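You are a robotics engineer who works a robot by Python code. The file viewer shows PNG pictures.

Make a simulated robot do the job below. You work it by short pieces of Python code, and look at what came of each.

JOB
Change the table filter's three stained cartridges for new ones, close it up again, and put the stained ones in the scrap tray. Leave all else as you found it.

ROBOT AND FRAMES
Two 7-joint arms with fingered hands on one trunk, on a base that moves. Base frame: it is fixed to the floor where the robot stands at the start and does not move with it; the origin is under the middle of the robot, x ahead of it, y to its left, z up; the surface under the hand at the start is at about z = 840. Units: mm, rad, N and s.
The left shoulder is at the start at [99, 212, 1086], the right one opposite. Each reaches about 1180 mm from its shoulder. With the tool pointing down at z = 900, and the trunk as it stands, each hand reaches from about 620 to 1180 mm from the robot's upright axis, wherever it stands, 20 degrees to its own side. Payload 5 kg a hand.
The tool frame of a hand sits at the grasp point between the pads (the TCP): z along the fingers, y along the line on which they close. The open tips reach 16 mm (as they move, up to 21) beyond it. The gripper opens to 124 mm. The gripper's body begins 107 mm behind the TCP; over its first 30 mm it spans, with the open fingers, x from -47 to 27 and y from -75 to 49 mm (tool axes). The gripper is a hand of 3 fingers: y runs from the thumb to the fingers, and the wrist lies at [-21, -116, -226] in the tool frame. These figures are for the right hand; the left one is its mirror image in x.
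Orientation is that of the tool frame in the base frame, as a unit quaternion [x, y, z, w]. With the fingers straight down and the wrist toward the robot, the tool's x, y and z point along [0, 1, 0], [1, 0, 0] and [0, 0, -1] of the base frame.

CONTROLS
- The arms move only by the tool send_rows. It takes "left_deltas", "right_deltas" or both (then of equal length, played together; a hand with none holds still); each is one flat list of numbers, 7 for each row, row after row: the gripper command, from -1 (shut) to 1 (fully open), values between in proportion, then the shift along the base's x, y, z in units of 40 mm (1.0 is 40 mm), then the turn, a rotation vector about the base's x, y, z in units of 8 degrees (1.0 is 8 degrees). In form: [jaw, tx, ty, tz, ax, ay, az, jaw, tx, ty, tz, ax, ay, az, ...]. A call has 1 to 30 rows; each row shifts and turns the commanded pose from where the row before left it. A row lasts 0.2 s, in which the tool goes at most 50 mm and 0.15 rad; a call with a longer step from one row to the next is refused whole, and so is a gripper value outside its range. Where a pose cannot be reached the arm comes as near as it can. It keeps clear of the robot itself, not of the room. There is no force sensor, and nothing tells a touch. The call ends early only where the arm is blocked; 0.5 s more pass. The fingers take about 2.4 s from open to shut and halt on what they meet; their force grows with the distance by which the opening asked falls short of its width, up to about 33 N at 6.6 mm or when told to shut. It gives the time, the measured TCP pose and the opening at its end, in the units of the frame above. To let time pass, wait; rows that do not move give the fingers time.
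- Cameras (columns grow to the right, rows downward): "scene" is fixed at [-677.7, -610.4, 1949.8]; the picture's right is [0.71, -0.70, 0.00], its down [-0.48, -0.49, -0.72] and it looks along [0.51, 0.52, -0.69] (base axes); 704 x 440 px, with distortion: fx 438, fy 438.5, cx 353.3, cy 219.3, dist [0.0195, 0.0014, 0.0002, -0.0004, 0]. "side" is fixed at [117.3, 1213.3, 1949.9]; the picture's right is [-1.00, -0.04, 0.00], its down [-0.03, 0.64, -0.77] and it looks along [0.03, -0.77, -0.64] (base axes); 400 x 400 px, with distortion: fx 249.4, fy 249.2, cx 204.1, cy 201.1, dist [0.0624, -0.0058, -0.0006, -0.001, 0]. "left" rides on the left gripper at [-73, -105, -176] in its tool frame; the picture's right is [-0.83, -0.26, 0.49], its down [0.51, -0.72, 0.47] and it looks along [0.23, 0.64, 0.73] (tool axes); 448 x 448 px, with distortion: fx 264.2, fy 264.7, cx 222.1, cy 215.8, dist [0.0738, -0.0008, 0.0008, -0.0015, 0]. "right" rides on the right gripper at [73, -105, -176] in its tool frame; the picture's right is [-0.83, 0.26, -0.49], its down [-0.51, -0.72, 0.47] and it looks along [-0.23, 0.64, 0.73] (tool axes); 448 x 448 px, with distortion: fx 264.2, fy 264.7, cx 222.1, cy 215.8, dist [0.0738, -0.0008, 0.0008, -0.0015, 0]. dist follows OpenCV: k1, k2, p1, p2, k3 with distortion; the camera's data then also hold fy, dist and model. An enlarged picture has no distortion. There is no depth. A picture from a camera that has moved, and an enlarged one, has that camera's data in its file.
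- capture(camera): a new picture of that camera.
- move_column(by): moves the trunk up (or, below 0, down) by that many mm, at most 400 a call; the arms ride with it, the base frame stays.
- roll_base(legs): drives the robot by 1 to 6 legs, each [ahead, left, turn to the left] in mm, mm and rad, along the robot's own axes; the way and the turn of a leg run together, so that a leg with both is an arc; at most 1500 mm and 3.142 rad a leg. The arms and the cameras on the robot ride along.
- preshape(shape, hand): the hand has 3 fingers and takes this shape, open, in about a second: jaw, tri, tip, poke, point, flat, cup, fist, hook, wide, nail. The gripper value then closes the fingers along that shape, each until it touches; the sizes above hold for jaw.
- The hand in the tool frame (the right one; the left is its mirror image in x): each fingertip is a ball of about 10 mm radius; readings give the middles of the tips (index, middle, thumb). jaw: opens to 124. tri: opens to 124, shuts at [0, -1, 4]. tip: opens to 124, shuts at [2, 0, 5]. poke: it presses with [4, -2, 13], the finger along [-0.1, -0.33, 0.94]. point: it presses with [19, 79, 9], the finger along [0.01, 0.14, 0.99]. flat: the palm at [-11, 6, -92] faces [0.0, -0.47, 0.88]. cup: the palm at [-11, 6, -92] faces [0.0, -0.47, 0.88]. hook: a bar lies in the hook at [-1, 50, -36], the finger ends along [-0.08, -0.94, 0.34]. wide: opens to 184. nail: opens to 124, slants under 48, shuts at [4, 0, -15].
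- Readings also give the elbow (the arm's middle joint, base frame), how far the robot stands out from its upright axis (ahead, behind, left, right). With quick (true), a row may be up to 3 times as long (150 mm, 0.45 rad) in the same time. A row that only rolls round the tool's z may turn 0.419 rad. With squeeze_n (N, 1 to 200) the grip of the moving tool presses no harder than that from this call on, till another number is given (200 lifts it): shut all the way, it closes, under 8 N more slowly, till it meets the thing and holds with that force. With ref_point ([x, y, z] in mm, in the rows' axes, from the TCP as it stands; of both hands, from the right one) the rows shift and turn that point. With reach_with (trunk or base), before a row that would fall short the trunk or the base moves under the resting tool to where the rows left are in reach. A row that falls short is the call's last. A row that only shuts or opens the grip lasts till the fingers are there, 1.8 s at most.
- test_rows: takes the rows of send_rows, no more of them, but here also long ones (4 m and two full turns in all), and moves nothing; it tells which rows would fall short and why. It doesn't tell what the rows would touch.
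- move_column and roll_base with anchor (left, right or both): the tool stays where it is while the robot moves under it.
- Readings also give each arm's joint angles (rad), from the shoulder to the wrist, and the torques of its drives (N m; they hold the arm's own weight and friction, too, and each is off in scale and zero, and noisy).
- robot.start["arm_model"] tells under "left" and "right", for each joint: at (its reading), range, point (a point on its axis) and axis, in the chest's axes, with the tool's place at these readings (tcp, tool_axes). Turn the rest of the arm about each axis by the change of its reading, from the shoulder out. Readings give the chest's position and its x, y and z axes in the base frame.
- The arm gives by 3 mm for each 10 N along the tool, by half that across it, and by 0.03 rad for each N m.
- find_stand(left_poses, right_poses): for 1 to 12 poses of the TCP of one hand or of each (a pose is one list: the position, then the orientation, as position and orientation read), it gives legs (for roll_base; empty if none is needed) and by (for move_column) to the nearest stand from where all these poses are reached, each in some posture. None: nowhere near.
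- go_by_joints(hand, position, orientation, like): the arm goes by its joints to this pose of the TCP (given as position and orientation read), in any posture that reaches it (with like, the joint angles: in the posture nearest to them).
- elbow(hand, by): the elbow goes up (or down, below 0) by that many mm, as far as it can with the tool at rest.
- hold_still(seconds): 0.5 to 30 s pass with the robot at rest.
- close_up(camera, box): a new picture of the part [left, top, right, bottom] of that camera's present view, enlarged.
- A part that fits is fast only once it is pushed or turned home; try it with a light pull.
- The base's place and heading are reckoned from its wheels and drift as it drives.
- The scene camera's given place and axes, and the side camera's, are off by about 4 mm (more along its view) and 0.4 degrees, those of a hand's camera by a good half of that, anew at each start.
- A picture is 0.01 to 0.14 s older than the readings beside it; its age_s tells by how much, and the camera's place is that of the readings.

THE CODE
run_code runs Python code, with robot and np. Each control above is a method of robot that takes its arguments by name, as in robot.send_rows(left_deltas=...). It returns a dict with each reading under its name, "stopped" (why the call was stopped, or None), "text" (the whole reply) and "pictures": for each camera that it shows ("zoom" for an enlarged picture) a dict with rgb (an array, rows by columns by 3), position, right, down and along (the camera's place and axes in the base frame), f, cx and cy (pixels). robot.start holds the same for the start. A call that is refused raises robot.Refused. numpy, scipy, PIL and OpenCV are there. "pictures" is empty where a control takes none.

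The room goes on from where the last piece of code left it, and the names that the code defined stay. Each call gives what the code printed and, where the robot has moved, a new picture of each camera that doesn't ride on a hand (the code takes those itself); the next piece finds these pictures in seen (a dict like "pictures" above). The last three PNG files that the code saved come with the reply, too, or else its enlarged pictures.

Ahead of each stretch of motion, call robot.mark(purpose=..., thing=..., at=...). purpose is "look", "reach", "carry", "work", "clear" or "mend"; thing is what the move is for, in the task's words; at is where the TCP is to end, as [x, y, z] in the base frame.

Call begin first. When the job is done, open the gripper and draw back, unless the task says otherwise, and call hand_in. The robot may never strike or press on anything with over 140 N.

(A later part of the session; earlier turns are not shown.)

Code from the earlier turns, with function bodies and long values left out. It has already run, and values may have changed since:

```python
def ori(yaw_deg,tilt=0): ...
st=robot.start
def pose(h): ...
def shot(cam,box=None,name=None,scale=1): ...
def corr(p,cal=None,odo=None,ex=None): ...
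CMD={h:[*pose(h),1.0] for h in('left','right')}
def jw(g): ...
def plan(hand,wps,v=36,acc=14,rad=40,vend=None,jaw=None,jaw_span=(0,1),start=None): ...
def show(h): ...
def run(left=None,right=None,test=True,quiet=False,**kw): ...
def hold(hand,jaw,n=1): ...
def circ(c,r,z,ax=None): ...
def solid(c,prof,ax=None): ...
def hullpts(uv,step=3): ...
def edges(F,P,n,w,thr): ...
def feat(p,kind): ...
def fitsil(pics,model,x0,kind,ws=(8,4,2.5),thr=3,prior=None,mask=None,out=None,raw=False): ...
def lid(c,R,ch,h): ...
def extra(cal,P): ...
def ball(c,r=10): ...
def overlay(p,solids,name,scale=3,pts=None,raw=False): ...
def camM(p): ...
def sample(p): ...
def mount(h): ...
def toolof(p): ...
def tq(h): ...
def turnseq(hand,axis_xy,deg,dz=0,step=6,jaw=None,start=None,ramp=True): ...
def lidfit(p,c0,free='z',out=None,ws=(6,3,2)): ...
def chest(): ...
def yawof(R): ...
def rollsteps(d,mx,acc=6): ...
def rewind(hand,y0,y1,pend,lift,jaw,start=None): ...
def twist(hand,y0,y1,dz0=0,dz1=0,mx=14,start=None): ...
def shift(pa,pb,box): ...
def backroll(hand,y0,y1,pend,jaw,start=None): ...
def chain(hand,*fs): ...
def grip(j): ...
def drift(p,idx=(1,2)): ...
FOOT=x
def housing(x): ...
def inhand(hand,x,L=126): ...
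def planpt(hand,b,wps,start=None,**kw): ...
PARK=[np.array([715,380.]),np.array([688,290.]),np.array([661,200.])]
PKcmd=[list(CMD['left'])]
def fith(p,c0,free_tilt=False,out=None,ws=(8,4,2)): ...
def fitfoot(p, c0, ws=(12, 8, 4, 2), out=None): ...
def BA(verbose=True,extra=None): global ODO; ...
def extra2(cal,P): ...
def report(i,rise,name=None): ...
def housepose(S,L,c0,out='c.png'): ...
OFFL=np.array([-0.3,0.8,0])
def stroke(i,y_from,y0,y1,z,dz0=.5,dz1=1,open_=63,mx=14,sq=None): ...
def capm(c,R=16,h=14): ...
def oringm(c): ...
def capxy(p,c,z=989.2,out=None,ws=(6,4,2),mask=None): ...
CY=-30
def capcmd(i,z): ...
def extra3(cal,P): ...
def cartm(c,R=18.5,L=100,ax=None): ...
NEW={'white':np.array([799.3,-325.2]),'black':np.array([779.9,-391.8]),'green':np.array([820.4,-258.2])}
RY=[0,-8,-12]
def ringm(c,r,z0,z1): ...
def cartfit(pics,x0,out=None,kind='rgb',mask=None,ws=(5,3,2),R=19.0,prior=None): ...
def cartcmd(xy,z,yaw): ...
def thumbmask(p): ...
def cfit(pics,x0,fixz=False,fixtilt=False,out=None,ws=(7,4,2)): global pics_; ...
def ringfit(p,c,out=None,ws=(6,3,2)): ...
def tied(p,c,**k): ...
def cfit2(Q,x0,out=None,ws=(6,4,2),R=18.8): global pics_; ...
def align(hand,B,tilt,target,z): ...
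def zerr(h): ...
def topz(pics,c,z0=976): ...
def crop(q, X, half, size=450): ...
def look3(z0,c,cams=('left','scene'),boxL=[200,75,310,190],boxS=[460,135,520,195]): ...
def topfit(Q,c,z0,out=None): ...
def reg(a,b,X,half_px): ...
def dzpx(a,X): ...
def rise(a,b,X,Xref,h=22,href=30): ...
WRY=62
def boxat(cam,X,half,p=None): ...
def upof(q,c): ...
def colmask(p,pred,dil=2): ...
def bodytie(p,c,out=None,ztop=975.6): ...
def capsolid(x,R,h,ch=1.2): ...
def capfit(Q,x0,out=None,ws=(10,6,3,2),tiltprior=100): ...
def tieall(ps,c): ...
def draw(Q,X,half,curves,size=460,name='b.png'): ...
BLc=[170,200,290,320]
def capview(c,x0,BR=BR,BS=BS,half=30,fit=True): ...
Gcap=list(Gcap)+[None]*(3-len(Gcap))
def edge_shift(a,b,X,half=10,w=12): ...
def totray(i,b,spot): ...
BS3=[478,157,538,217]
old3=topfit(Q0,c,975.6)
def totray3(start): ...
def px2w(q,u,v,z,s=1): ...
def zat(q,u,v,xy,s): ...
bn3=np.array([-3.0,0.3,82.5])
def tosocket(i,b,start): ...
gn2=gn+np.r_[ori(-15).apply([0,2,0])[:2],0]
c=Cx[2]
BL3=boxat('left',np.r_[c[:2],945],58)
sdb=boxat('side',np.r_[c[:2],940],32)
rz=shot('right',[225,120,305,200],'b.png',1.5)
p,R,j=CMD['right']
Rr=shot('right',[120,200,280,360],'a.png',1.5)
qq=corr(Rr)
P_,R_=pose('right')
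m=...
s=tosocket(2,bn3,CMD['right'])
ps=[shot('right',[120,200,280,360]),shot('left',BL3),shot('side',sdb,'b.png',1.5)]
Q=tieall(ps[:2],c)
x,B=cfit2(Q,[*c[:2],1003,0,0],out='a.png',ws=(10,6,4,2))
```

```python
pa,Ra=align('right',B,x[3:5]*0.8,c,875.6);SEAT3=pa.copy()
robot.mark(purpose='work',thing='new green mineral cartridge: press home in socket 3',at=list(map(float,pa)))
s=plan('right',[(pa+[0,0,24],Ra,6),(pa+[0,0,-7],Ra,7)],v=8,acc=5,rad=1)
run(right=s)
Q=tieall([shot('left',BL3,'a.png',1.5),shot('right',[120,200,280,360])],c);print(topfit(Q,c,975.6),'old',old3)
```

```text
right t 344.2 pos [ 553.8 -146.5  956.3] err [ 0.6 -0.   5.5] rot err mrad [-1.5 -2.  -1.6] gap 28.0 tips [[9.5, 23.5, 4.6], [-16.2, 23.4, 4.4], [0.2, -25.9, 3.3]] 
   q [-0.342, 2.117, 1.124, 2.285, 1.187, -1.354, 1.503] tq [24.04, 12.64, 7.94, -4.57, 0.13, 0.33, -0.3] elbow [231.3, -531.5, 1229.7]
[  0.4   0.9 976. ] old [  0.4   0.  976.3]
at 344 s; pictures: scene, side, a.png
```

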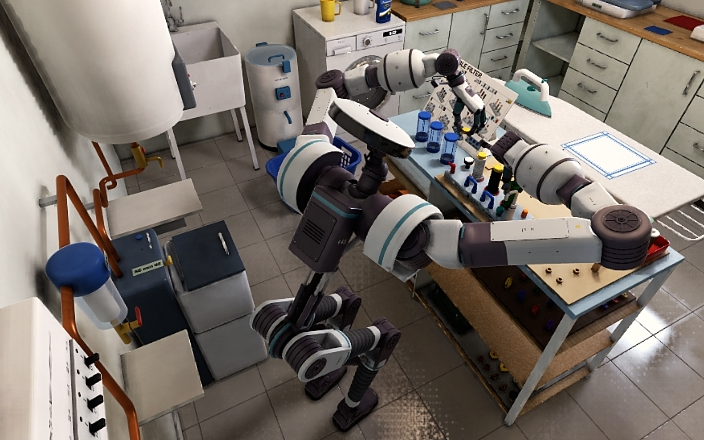

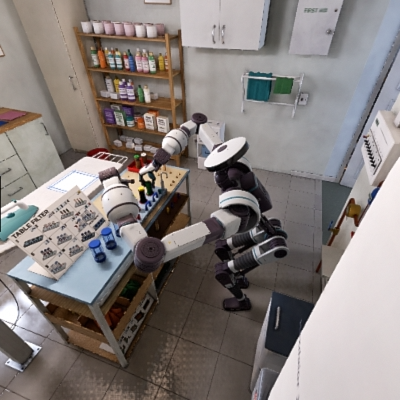

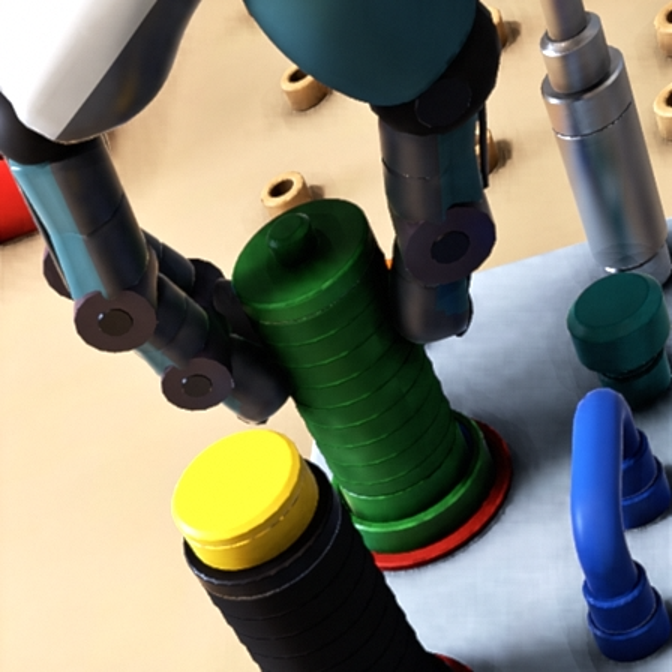

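```python
WAITR2=np.array([688.,-365,1070])
robot.mark(purpose='clear',thing='new green mineral cartridge',at=list(map(float,WAITR2)))
run(right=chain('right',lambda c_:plan('right',[(SEAT3+[0,0,-1.5],Ra)],v=8,acc=8,start=c_),grip(jw(54))),quiet=True)
print(st['right_finger_gap']);assert st['right_finger_gap']>48
Q=tieall([shot('left',BL3),shot('right',[120,200,280,360])],c);top3=topfit(Q,c,975.6);print('free',top3)
sr=plan('right',[(np.r_[SEAT3[:2],1040.],ori(RY[2]),22),(np.array([615,-235,1060.]),ori(15)),(WAITR2,ori(WRY))],rad=[25,50])
hov=Gcap[2]+[-0.8,-1.2,11]
sl=plan('left',[(np.array([hov[0]+12,hov[1]+45,1042]),ori(CY-5)),(hov+[0,0,14],ori(CY),15),(hov,ori(CY),10)],rad=[25,8])
sl=[tuple(CMD['left'])]*6+sl
for k in range(max(len(sr),len(sl))):
    a=sr[min(k,len(sr)-1)][0];b=sl[min(k,len(sl)-1)][0];print(k,a.round(0),b.round(0),round(np.linalg.norm((a-b)[:2])))
robot.mark(purpose='carry',thing='yellow cap 3 onto the new green cartridge',at=list(map(float,hov)))
run(left=sl,right=sr)
BR3=boxat('right',np.r_[c[:2],940],62)
ps=[shot('right',BR3),shot('left',BLc),shot('scene',BS3)];Qt=tieall(ps,c)
for p,q in zip(ps,Qt): print(p['cam'],q['position']-corr(p)['position'])
x,B=capfit([Qt[0],Qt[2]],[*c[:2],1001,0,0],ws=(12,8,5,3))
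x,B=capfit(Qt,x,ws=(8,5,3))
t=np.r_[c[:2]+top3[:2],976]
draw(Qt,np.r_[c[:2],988],30,[circ(t,18.8,-1,None),circ(x[:3],16,-12,x[3:5]/1000),circ(x[:3],16,-1.2,x[3:5]/1000)])
```

```text
52.6
free [  0.    0.7 975.7]
0 [ 553. -146.  963.] [ 612.  115. 1050.] 268
1 [ 553. -146.  983.] [ 612.  115. 1050.] 268
2 [ 553. -146. 1004.] [ 612.  115. 1050.] 268
3 [ 554. -147. 1025.] [ 612.  115. 1050.] 269
4 [ 558. -154. 1039.] [ 612.  115. 1050.] 274
5 [ 571. -173. 1046.] [ 612.  115. 1050.] 290
6 [ 587. -195. 1051.] [ 611.  109. 1050.] 305
7 [ 602. -217. 1056.] [ 606.   90. 1049.] 307
8 [ 616. -238. 1059.] [ 600.   59. 1048.] 298
9 [ 628. -258. 1062.] [ 592.   26. 1047.] 286
10 [ 638. -276. 1063.] [ 585.   -8. 1046.] 274
11 [ 649. -295. 1065.] [ 577.  -42. 1044.] 264
12 [ 659. -314. 1066.] [ 570.  -75. 1043.] 255
13 [ 670. -333. 1068.] [ 564. -101. 1041.] 255
14 [ 680. -351. 1069.] [ 561. -115. 1037.] 264
15 [ 686. -361. 1070.] [ 557. -128. 1032.] 266
16 [ 688. -365. 1070.] [ 554. -140. 1025.] 262
17 [ 688. -365. 1070.] [ 551. -151. 1018.] 254
18 [ 688. -365. 1070.] [ 550. -154. 1010.] 252
19 [ 688. -365. 1070.] [ 550. -154. 1004.] 252
left t 350.4 pos [ 551.9 -151.8 1003.1] err [ 1.5  2.2 -0.8] rot err mrad [-1.   1.7  0. ] gap 23.3 tips [[-8.6, 21.1, 5.4], [15.8, 21.3, 4.5], [0.1, -21.0, 2.9]] 
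   q [2.496, 0.251, -1.566, 1.866, 1.278, -1.279, 1.175] tq [44.52, -0.11, 19.73, -4.24, -0.58, 1.31, -0.22] elbow [446.1, 369.2, 1224.5]
right t 350.4 pos [ 687.9 -362.6 1067.2] err [-0.1  2.4 -2.8] rot err mrad [ 5.8 -1.5 -2.2] gap 52.7 tips [[9.3, 37.3, 4.8], [-15.5, 37.2, 4.3], [-0.5, -38.3, 3.2]] 
   q [-0.49, 2.051, 1.358, 1.344, 2.204, -1.349, -0.827] tq [38.71, 16.19, 15.54, -4.41, 0.61, 0.74, -0.12] elbow [225.1, -550.6, 1186.1]
right [ 0.3 -1.3  0. ]
left [0.6 0.4 0. ]
scene [-1.6 -1.4  0. ]
cap [ 552.3 -151.1 1004.2  -49.6   26.5] bottom [ 552.  -151.7  992.2] res 0.47 112
cap [ 552.4 -151.3 1004.3  -51.5   29.7] bottom [ 552.1 -151.9  992.3] res 0.62 133
at 350 s; pictures: scene, side, b.png
```

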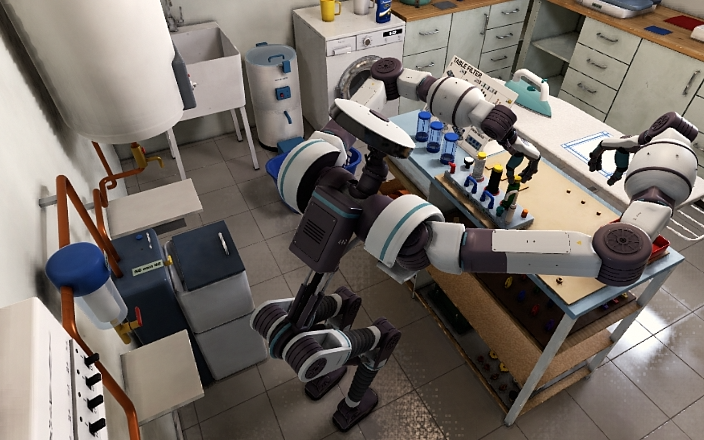

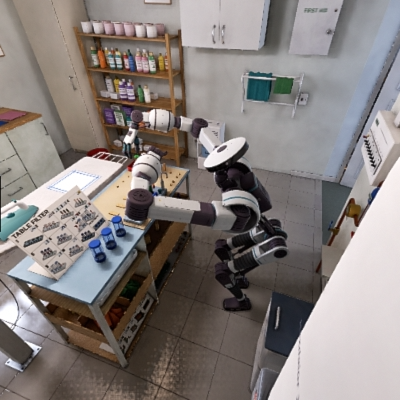

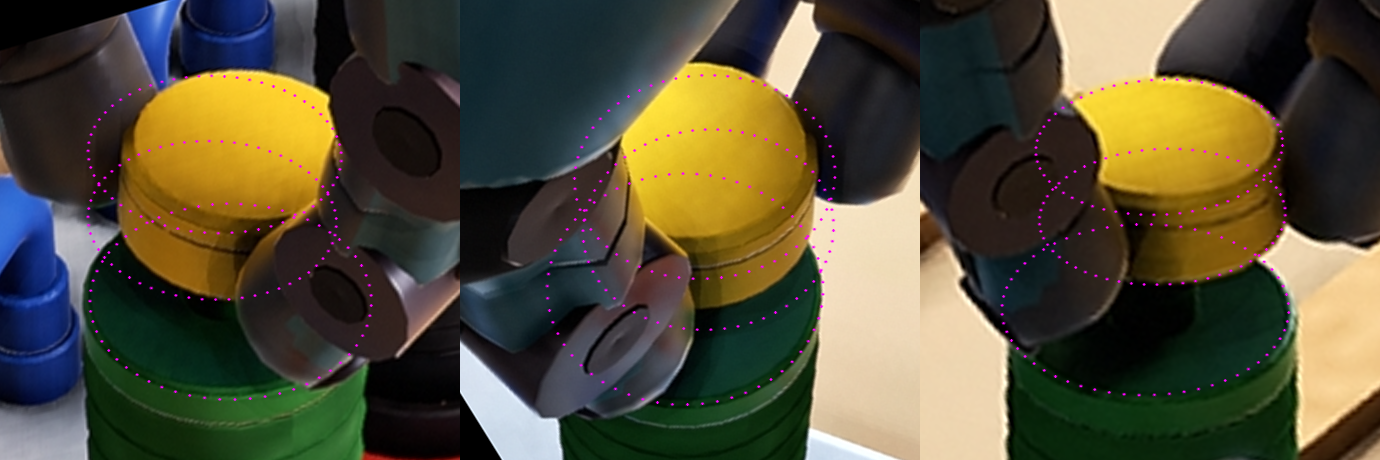

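```python
def tie3(ps,c):
    Q=tieall(ps,c)
    for p,q in zip(ps,Q):
        if p['cam']=='scene': q['position']=corr(p)['position']+[-.9,-.4,0]
    return Q
Qt=tie3(ps,c)
x,B=capfit(Qt,[556.3,-149,1003.5,0,60],ws=(12,8,5,3))
x,B=capfit(Qt,x,ws=(6,4,2))
t=np.r_[c[:2]+[-0.3,0.2],976]
draw(Qt,np.r_[c[:2],988],30,[circ(t,18.8,-1,None),circ(x[:3],16,-12,x[3:5]/1000),circ(x[:3],16,-1.2,x[3:5]/1000)])
```

```text
cap [ 556.5 -149.2 1002.5    2.7   74.5] bottom [ 555.6 -149.1  990.5] res 0.25 284
cap [ 556.5 -149.2 1002.5    3.    74.5] bottom [ 555.6 -149.1  990.5] res 0.24 266
at 350 s; pictures: b.png
```

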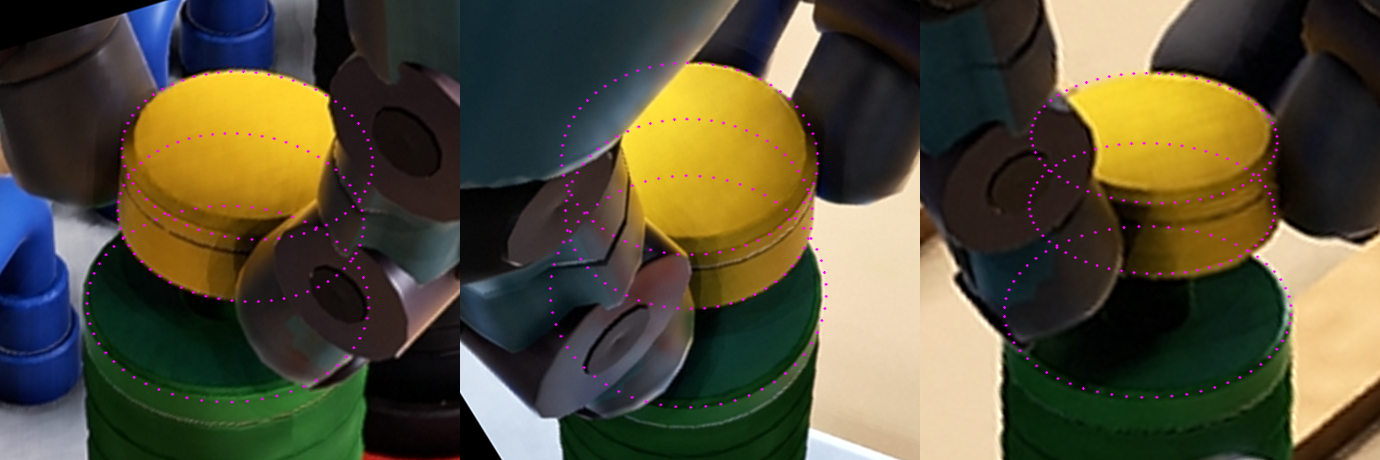

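```python
T3=np.array([553.5,-149.0])
pa,Ra=align('left',B,x[3:5]*0.75,T3,977.2)
robot.mark(purpose='carry',thing='yellow cap 3 onto the new green cartridge',at=list(map(float,pa)))
s=plan('left',[(pa+[0,0,9],Ra,6),(pa,Ra,3)],v=6,acc=4,rad=1)
run(left=s)
ps=[shot('right',BR3),shot('left',BLc),shot('scene',BS3)];Qt=tie3(ps,c)
x,B=capfit(Qt,[*T3,990,0,0],ws=(12,8,5,3))
draw(Qt,np.r_[c[:2],985],30,[circ(x[:3],16,-12,x[3:5]/1000),circ(x[:3],16,-1.2,x[3:5]/1000)])
```

```text
left t 352.2 pos [ 546.8 -152.7  994.9] err [-0.8  1.1  4.6] rot err mrad [-0.3 -3.4 -4.4] gap 23.3 tips [[-8.6, 21.1, 5.4], [15.8, 21.3, 4.5], [-0.8, -21.3, 3.5]] 
   q [2.492, 0.251, -1.583, 1.911, 1.194, -1.281, 1.227] tq [37.49, -1.36, 12.8, -2.16, 0.32, 0.62, -0.42] elbow [446.4, 367.0, 1217.4]
cap [ 551.3 -149.6  993.8  -55.2 -202.5] bottom [ 553.7 -150.3  982. ] res 0.4 215
at 352 s; pictures: scene, side, b.png
```

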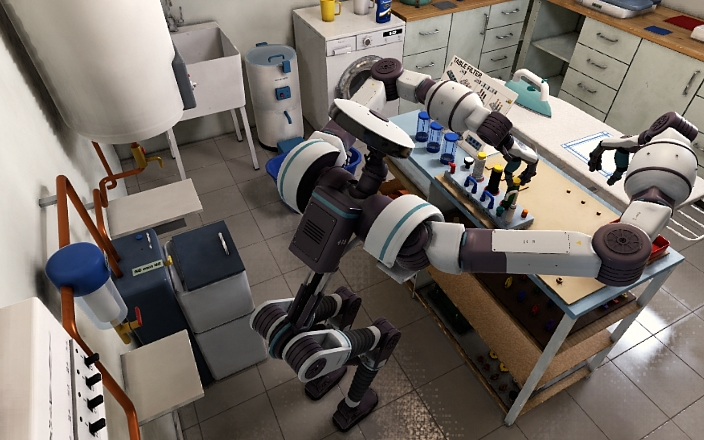

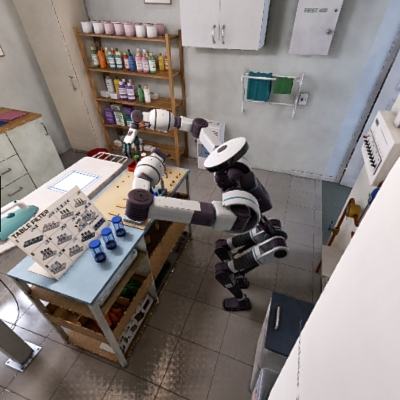

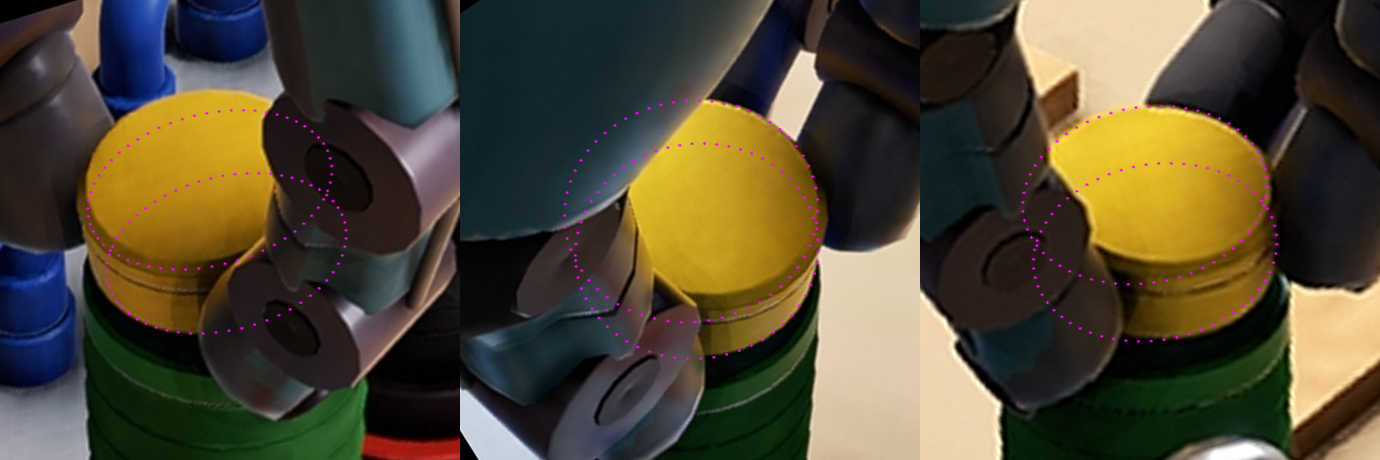

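```python
robot.mark(purpose='mend',thing='yellow cap 3: centre on the stub',at=list(map(float,pa+[2,0,9])))
p1=pa+[2.0,0.3,9.5]
run(left=[(pa+[0,0,5],Ra,-1),(pa+[1,0.2,8.5],Ra,-1),(p1,Ra,-1)])
ps=[shot('right',BR3),shot('left',BLc),shot('scene',BS3)];Qt=tie3(ps,c)
best=None
for t0 in (-150,-60,20):
    x,B=capfit(Qt,[553,-149.3,998.5,0,t0],ws=(14,10,6,3),tiltprior=300)
x,B=capfit(Qt,x,ws=(6,4,2),tiltprior=300)
draw(Qt,np.r_[c[:2],985],30,[circ(np.r_[T3,976],18.8,-1,None),circ(x[:3],16,-12,x[3:5]/1000),circ(x[:3],16,-1.2,x[3:5]/1000)])
```

```text
left t 353.0 pos [ 549.8 -154.   999. ] err [ 0.2 -0.5 -0.8] rot err mrad [ 1.1  2.  -4.4] gap 23.2 tips [[-8.6, 21.1, 5.4], [15.8, 21.3, 4.5], [-0.8, -21.3, 3.5]] 
   q [2.494, 0.25, -1.574, 1.901, 1.208, -1.285, 1.215] tq [42.87, -0.02, 18.1, -4.57, -0.44, 1.31, -0.38] elbow [444.3, 368.8, 1220.1]
cap [ 553.3 -151.4  999.3   58.3  -58.1] bottom [ 554.  -150.7  987.4] res 0.38 281
cap [ 553.3 -151.4  999.3   59.2  -58.3] bottom [ 554.  -150.7  987.4] res 0.34 279
cap [ 553.3 -151.4  999.3   59.3  -57.2] bottom [ 554.  -150.7  987.4] res 0.31 280
cap [ 553.3 -151.4  999.3   57.6  -56. ] bottom [ 554.  -150.7  987.4] res 0.3 247
at 353 s; pictures: scene, side, b.png
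```

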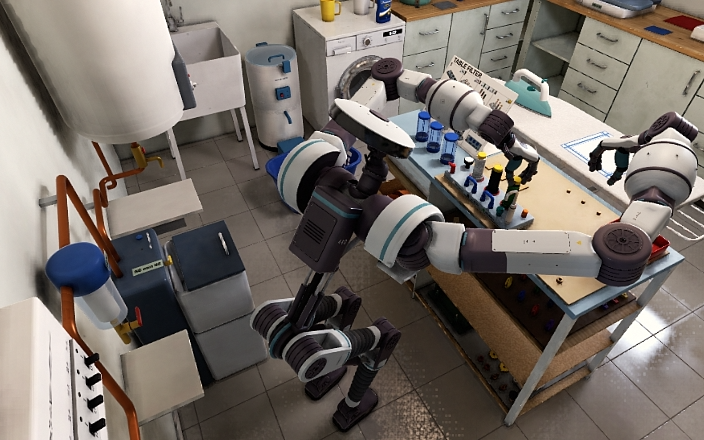

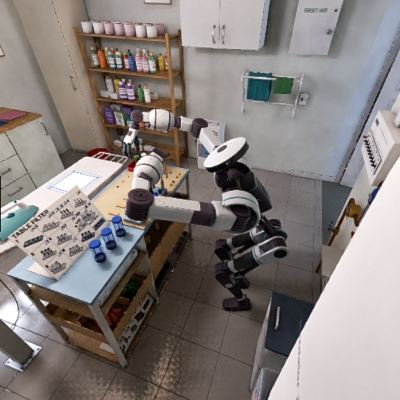

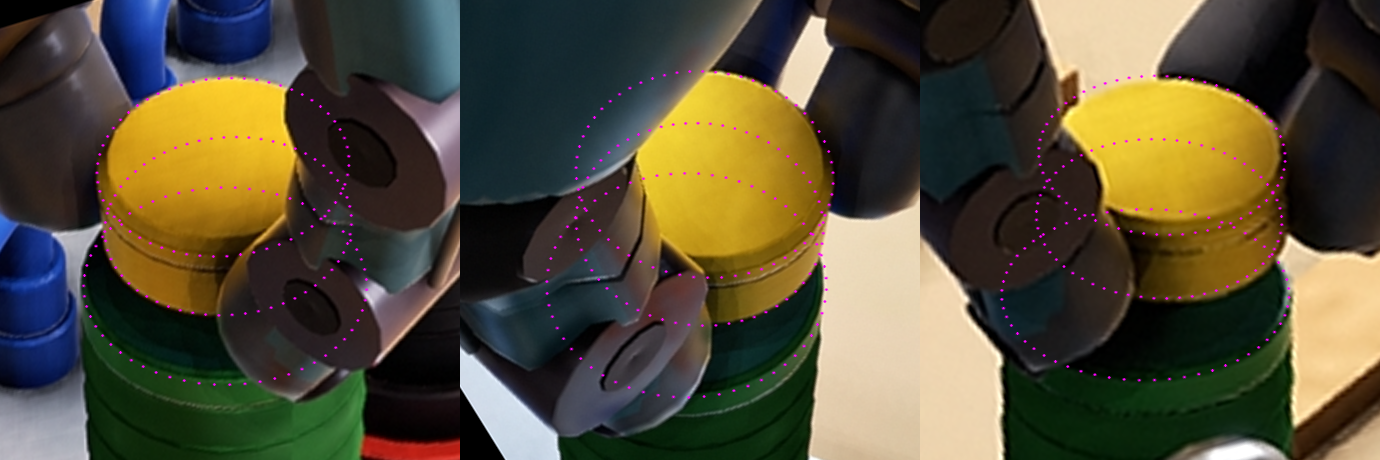

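```python
T3=np.array([553.7,-148.9])
pa,Ra=align('left',B,x[3:5]*0.8,T3,985.2)
run(left=plan('left',[(pa,Ra)],v=7,acc=5))
ps=[shot('right',BR3),shot('left',BLc),shot('scene',BS3)];Qt=tie3(ps,c)
x,B=capfit(Qt,[*T3,997.3,0,0],ws=(14,10,6,3),tiltprior=300)
x,B=capfit(Qt,x,ws=(6,4,2),tiltprior=300)
draw(Qt,np.r_[c[:2],985],30,[circ(np.r_[T3,976],18.8,-1,None),circ(x[:3],16,-12,x[3:5]/1000),circ(x[:3],16,-1.2,x[3:5]/1000)])
```

```text
left t 354.3 pos [ 551.4 -148.7  997.6] err [ 1.5  2.4 -0.3] rot err mrad [ 2.2  2.8 -3.1] gap 23.2 tips [[-8.6, 21.1, 5.4], [15.8, 21.3, 4.5], [-0.8, -21.3, 3.5]] 
   q [2.475, 0.278, -1.566, 1.899, 1.234, -1.244, 1.211] tq [42.84, -1.45, 18.99, -3.74, -0.33, 1.6, -0.21] elbow [447.7, 379.5, 1211.5]
cap [ 555.7 -147.7  997.1   18.2   26.3] bottom [ 555.4 -147.5  985.1] res 0.6 276
cap [ 555.7 -147.7  997.1   18.7   22.7] bottom [ 555.4 -147.4  985.1] res 0.34 211
at 354 s; pictures: scene, side, b.png
```

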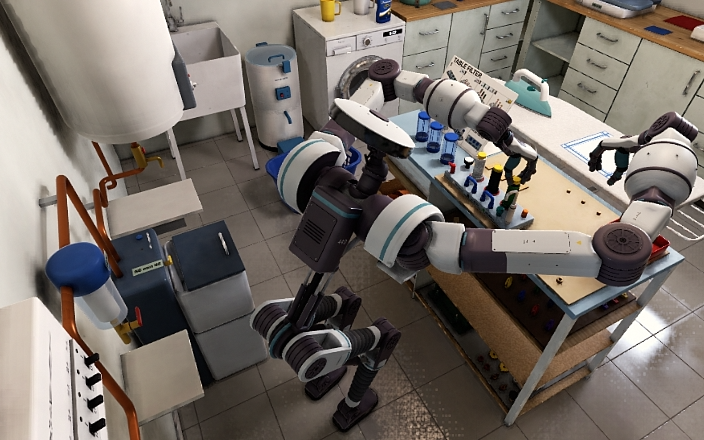

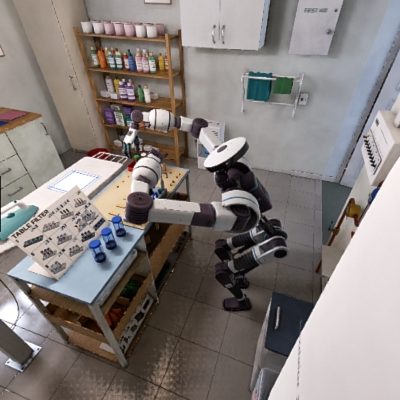

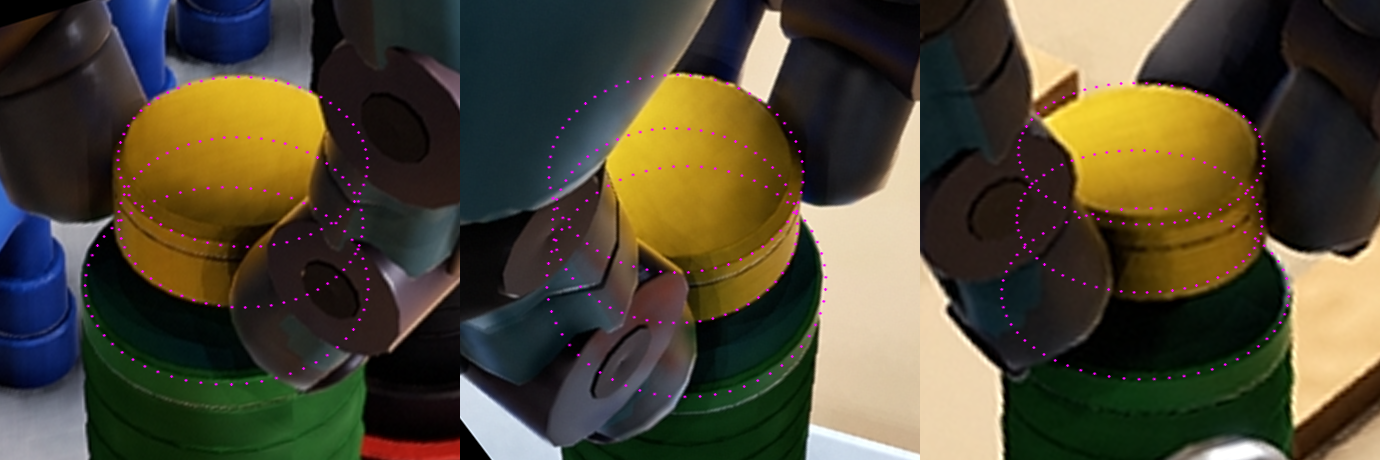

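```python
p,R,j=CMD['left'];pc=p+[-1.3,-1.2,0]
s=[(pc+[0,0,-0.5],R,j),(pc+[0,0,-2.5],R,j),(pc+[0,0,-5.5],R,j),(pc+[0,0,-8],R,j)]
robot.mark(purpose='carry',thing='yellow cap 3 onto the new green cartridge',at=list(map(float,s[-1][0])))
run(left=s)
ps=[shot('right',BR3),shot('left',BLc),shot('scene',BS3)];Qt=tie3(ps,c)
x,B=capfit(Qt,[*T3,990,0,0],ws=(14,10,6,3),tiltprior=300)
draw(Qt,np.r_[c[:2],985],30,[circ(x[:3],16,-12,x[3:5]/1000),circ(x[:3],16,-1.2,x[3:5]/1000)])
```

```text
left t 355.6 pos [ 548.5 -151.5  993.1] err [-0.1  0.8  3.2] rot err mrad [ 0.  -5.4 -2.9] gap 23.6 tips [[-8.9, 19.5, 4.5], [15.8, 21.3, 4.5], [-0.8, -21.3, 3.5]] 
   q [2.47, 0.274, -1.569, 1.908, 1.216, -1.246, 1.225] tq [38.94, -2.21, 14.34, -1.47, 0.83, 1.26, -0.36] elbow [450.0, 379.4, 1211.6]
cap [ 553.5 -149.7  993.    45.8   67. ] bottom [ 552.7 -149.1  981. ] res 0.48 247
at 356 s; pictures: scene, side, b.png
```

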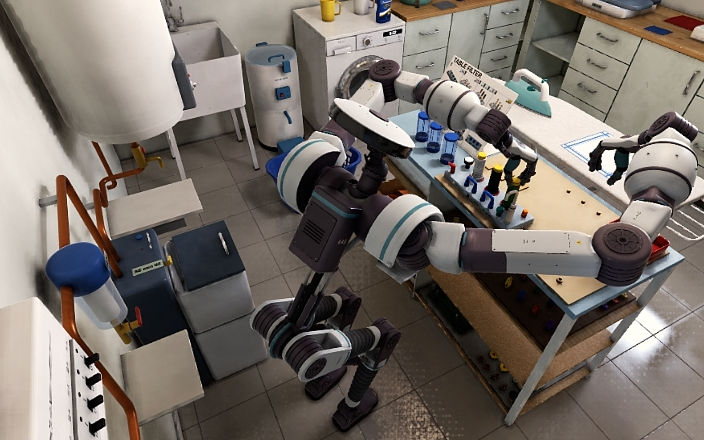

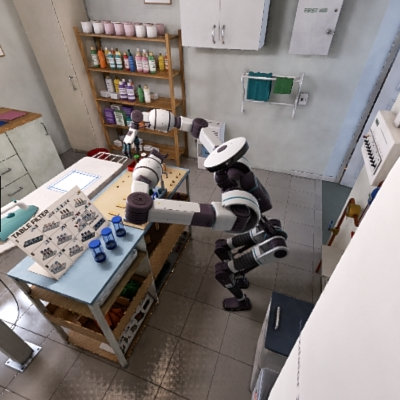

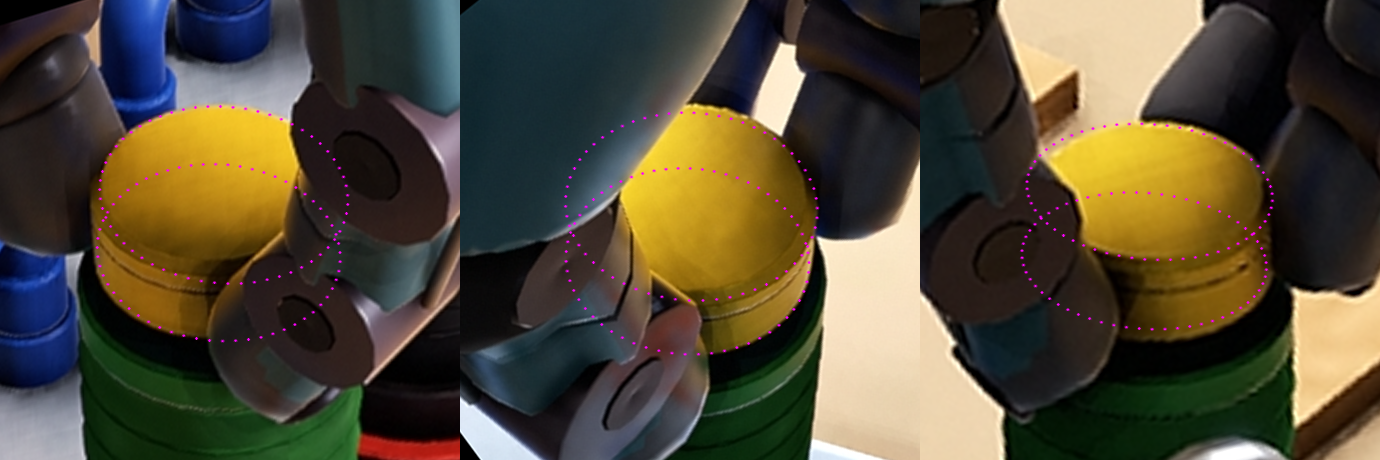

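```python
for x0 in ([552,-149.3,992.3,30,-60],[551.7,-149.3,992,0,-90]):
    x,B=capfit(Qt,x0,ws=(8,5,3,2),tiltprior=300)
draw(Qt,np.r_[c[:2],985],30,[circ(np.r_[T3,976],18.8,-1,None),circ(x[:3],16,-12,x[3:5]/1000),circ(x[:3],16,-1.2,x[3:5]/1000)])
for p,q in zip(ps,Qt): print(p['cam'],q['position']-corr(p)['position'])
```

```text
cap [ 552.2 -149.6  993.2   24.6  -15.1] bottom [ 552.4 -149.3  981.2] res 0.26 208
cap [ 552.2 -149.6  993.2   24.6  -15. ] bottom [ 552.4 -149.3  981.2] res 0.27 208
right [ 0.6 -2.2  0. ]
left [-0.2  0.3  0. ]
scene [-0.9 -0.4  0. ]
at 356 s; pictures: b.png
```

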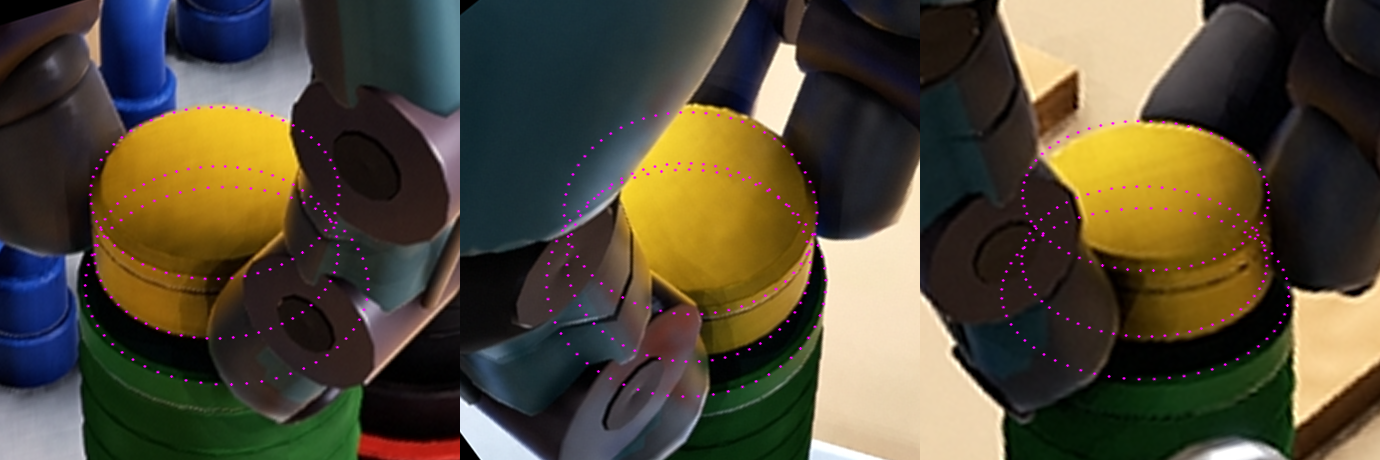

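```python
p,R,j=CMD['left']
run(left=[(p+[0.8,0.1,2.5],R,j),(p+[1.5,0.2,2.0],R,j),(p+[1.5,0.2,0],R,j)])
ps=[shot('right',BR3),shot('left',BLc),shot('scene',BS3)];Qt=tie3(ps,c)
for z0 in (992.5,989.3):
    x,B=capfit(Qt,[553.3,-149.2,z0,10,-10],ws=(10,6,3,2),tiltprior=300)
draw(Qt,np.r_[c[:2],985],30,[circ(x[:3],16,-12,x[3:5]/1000),circ(x[:3],16,-1.2,x[3:5]/1000)])
```

```text
left t 356.7 pos [ 550.4 -152.9  992. ] err [ 0.3 -0.8  2.1] rot err mrad [ 0.8 -2.7 -5.7] gap 23.6 tips [[-8.9, 19.5, 4.5], [14.2, 20.7, 2.3], [-0.8, -21.3, 3.5]] 
   q [2.468, 0.274, -1.567, 1.902, 1.216, -1.244, 1.218] tq [40.53, -1.27, 14.53, -3.48, 0.2, 0.93, -0.14] elbow [446.8, 376.7, 1207.8]
cap [ 554.  -149.9  993.1   23.1   -9.2] bottom [ 554.1 -149.6  981.1] res 0.2 243
cap [ 554.  -149.9  993.1   22.6   -8.7] bottom [ 554.1 -149.6  981.1] res 0.21 242
at 357 s; pictures: scene, side, b.png
```

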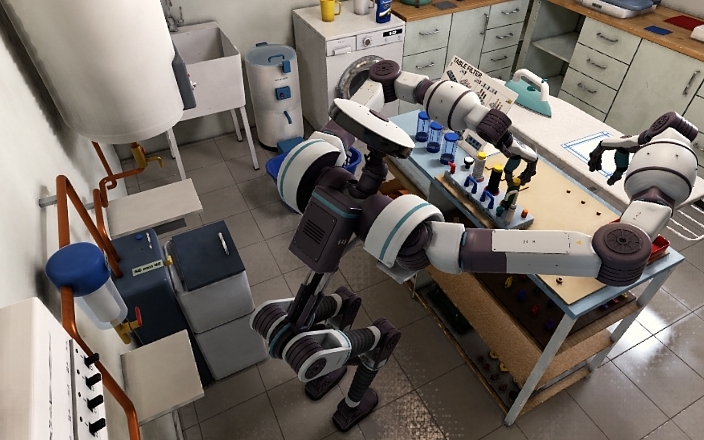

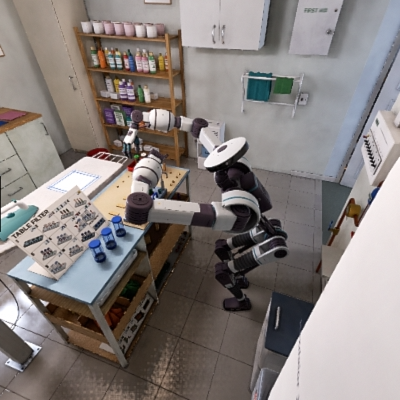

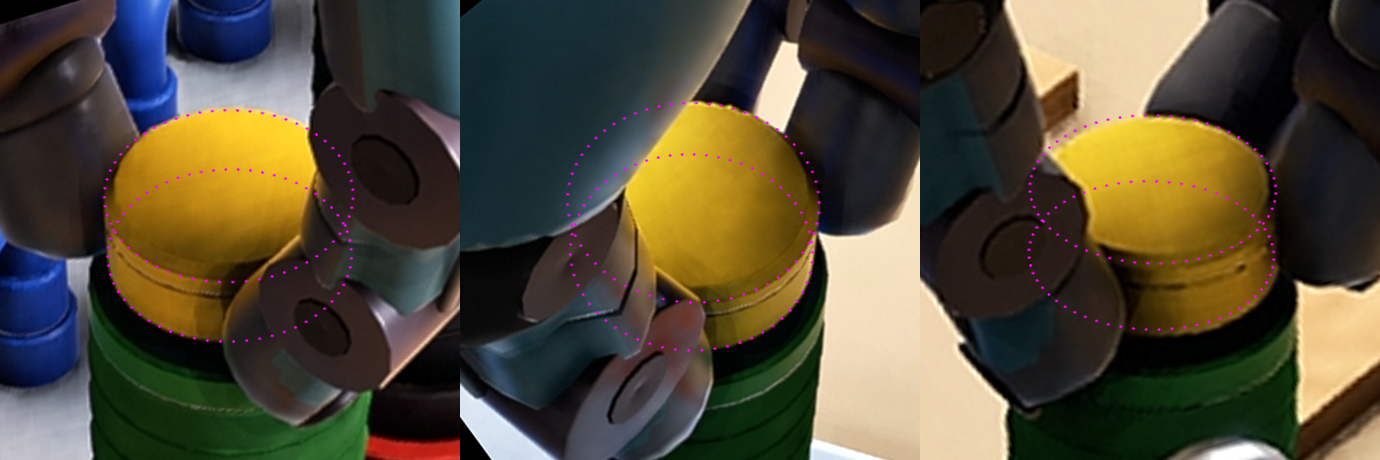

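```python
p,R,j=CMD['left']
robot.mark(purpose='clear',thing='yellow cap 3',at=list(map(float,p+[0,0,3])))
run(left=chain('left',lambda c_:[(p+[-0.6,0,3],R,-1)],grip(jw(46))))
ps=[shot('right',BR3),shot('left',BLc),shot('scene',BS3)];Qt=tie3(ps,c)
for z0 in (992.5,989.3):
    x,B=capfit(Qt,[553.6,-149.2,z0,0,0],ws=(10,6,3,2),tiltprior=300)
draw(Qt,np.r_[c[:2],985],30,[circ(x[:3],16,-12,x[3:5]/1000),circ(x[:3],16,-1.2,x[3:5]/1000)])
```

```text
left t 358.4 pos [ 550.8 -151.6  992. ] err [ 1.3  0.5 -0.9] rot err mrad [ 1.5  0.  -5.8] gap 46.3 tips [[-8.5, 31.6, 4.1], [16.3, 33.0, 4.9], [0.1, -35.5, 3.5]] 
   q [2.466, 0.274, -1.566, 1.901, 1.223, -1.246, 1.215] tq [43.38, -1.14, 18.69, -3.49, -0.38, 1.37, -0.14] elbow [444.4, 377.7, 1209.0]
cap [ 553.8 -149.4  989.    -1.5  -21.6] bottom [ 554.  -149.4  976.9] res 0.49 340
cap [ 553.7 -149.4  988.9   -0.6  -25.8] bottom [ 554.  -149.4  976.9] res 0.5 344
at 358 s; pictures: scene, side, b.png
```

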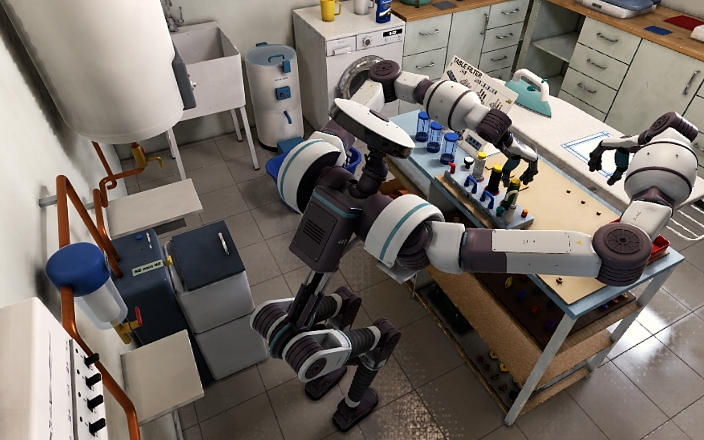

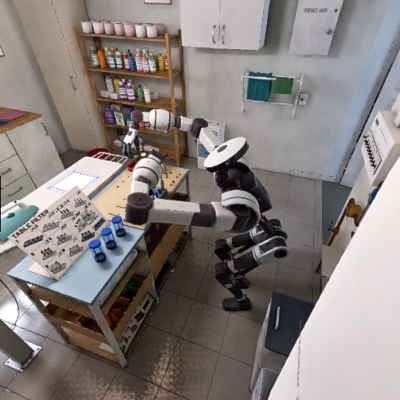

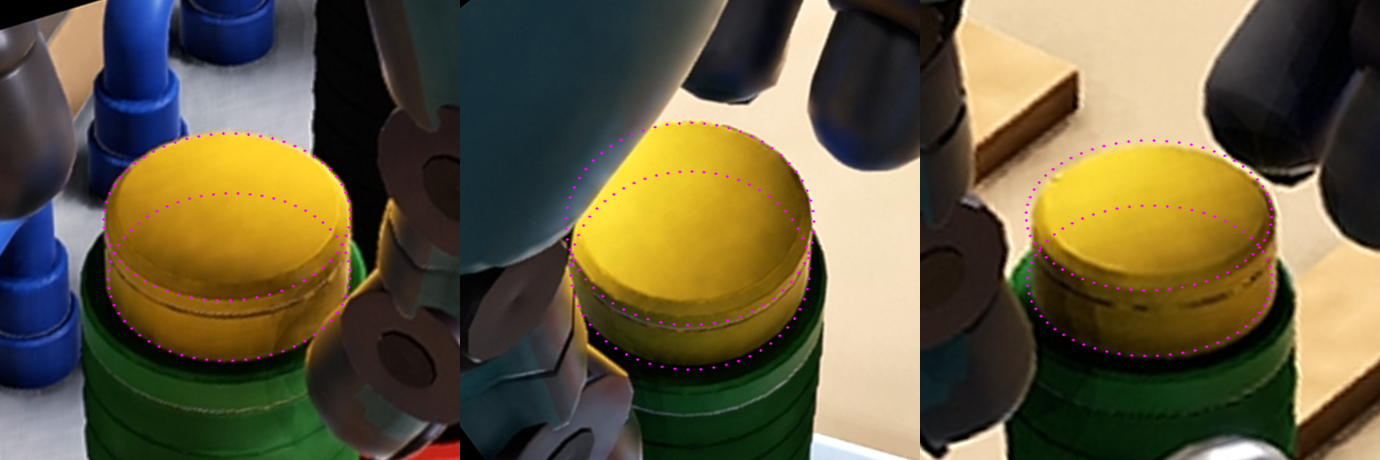

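```python
print([np.round(p,1) if not isinstance(p,(list,tuple)) else p for p in PKcmd] if not isinstance(PKcmd,dict) else PKcmd)
print(FOOT)
Sp=shot('scene',[405,100,475,170],'a.png',1.5)
sdp=shot('side',[80,222,136,278],'b.png',2)
for i in range(3):
    try:
        x,m,n=fitsil([Sp,sdp],lambda x,_:[lid(x,27.7,3,12)],[*PARK[i],964.5],'blue',ws=(10,6,3,2));print(i,x,round(m,2),n)
    except Exception as e: print(i,e)
```

```text
[[array([716.7, 382. , 948.9]), Rotation.from_matrix(array([[ 0.3,  1. ,  0. ],
                            [ 1. , -0.3,  0. ],
                            [ 0. ,  0. , -1. ]])), -1], [array([689.1, 289.3, 951.1]), Rotation.from_matrix(array([[ 0.3,  1. ,  0. ],
                            [ 1. , -0.3,  0. ],
                            [ 0. ,  0. , -1. ]])), -1], [array([661.9, 199.1, 949. ]), Rotation.from_matrix(array([[ 0.3,  1. ,  0. ],
                            [ 1. , -0.3,  0. ],
                            [ 0. ,  0. , -1. ]])), -1]]
[  28.7 -108.  -126. ]
0 [715.7 379.3 962.4] 0.28 187
1 [687.3 291.9 962.6] 0.26 188
2 [660.7 197.7 962.9] 0.25 143
at 358 s; pictures: a.png, b.png
```

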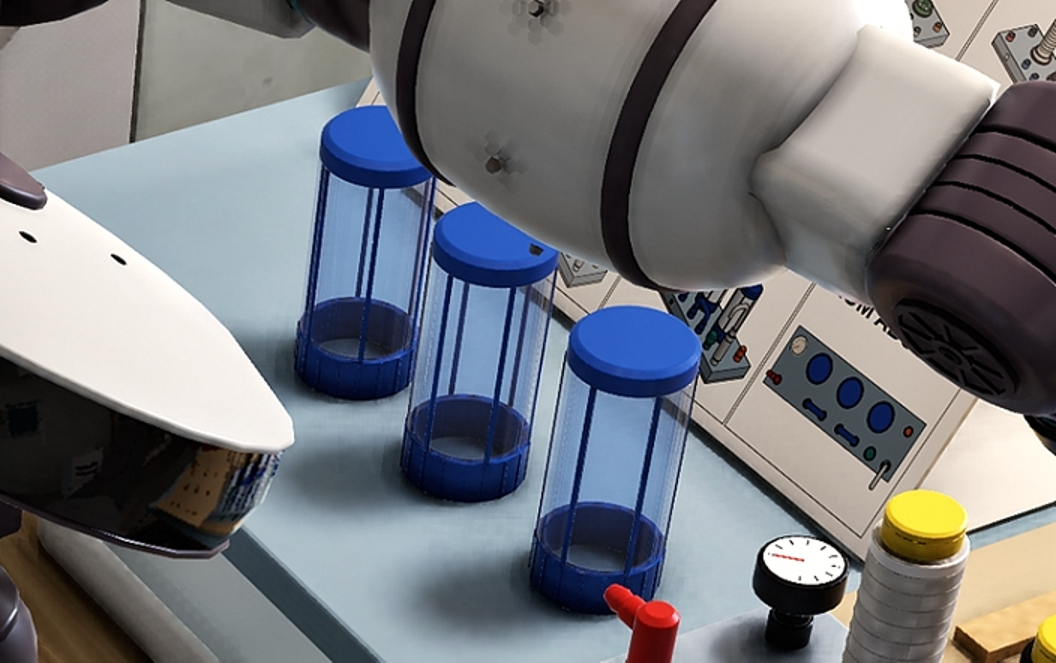

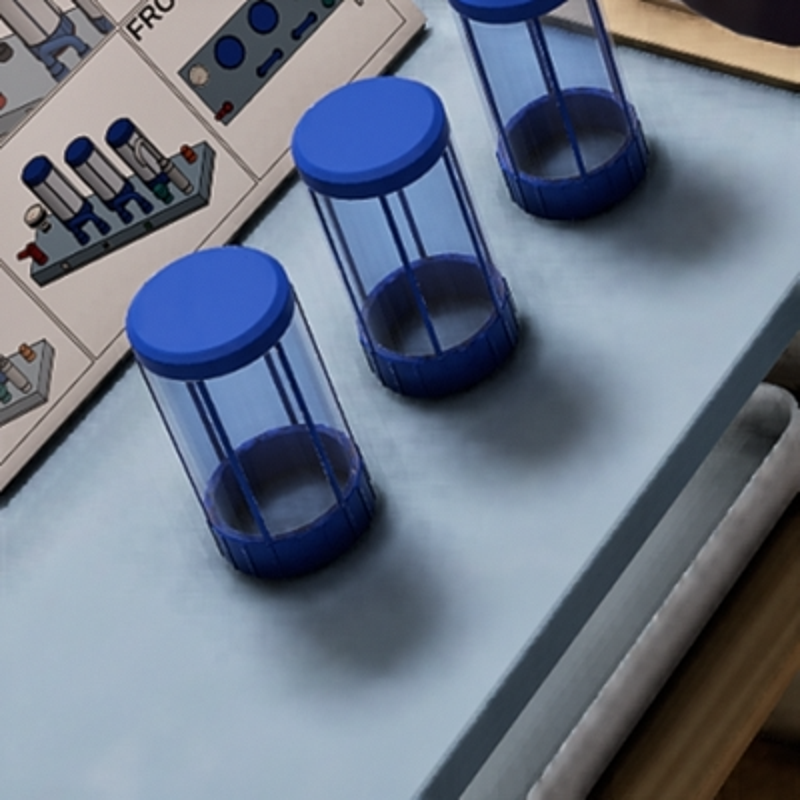

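```python
PK=[np.array([715.7,379.3]),np.array([687.3,291.5]),np.array([660.7,198.0])]
def hgrip(i): return np.r_[PK[i],950.]-ori(-17).apply([2.0,0.3,0])-OFFL
gh=hgrip(2);print(gh)
p,R,j=CMD['left']
robot.mark(purpose='reach',thing='mineral housing',at=list(map(float,gh)))
s=plan('left',[(np.r_[p[:2],1035],ori(CY),20),(np.r_[gh[:2],1025],ori(-17)),(gh,ori(-17),16)],rad=[22,32],jaw=jw(74),jaw_span=(.15,1))
for p_,R_,j in s: print(p_.round(0),end=' ')
run(left=s)
L=shot('left',[150,170,350,370],'a.png',1.5);P_,R_=pose('left')
Sp=shot('scene',[405,100,475,170],'b.png',1.5)
xy=lidfit(L,np.r_[PK[2],964],'xy',ws=(12,8,4,2),out='c.png');print(xy,R_.inv().apply(np.r_[xy,964]-P_))
```

```text
[660.1 195.4 950. ]
[ 549. -152. 1000.] [ 550. -152. 1018.] [ 552. -145. 1031.] [ 559. -121. 1034.] [ 570.  -87. 1033.] [ 581.  -53. 1032.] [ 592.  -19. 1031.] [ 603.   15. 1030.] [ 613.   49. 1029.] [ 624.   83. 1028.] [ 635.  117. 1027.] [ 646.  151. 1026.] [ 655.  179. 1023.] [ 658.  190. 1015.] [ 660.  194. 1003.] [660. 195. 988.] [660. 195. 973.] [660. 195. 957.] [660. 195. 950.] left t 362.7 pos [660.  197.1 948.5] err [-0.1  1.7 -1.5] rot err mrad [-2.4  3.2 -4.3] gap 71.9 tips [[-9.1, 46.0, 4.9], [16.1, 46.4, 5.4], [-1.0, -48.4, 4.3]] 
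   q [2.4, 0.873, -1.623, 1.969, 1.246, -1.175, 0.883] tq [41.41, -7.32, 18.77, -2.07, -0.3, 1.87, -0.24] elbow [322.6, 627.6, 1147.2]
[659.6 198.3] [  1.   -0.8 -15.5]
at 363 s; pictures: scene, side, a.png, b.png, c.png
```

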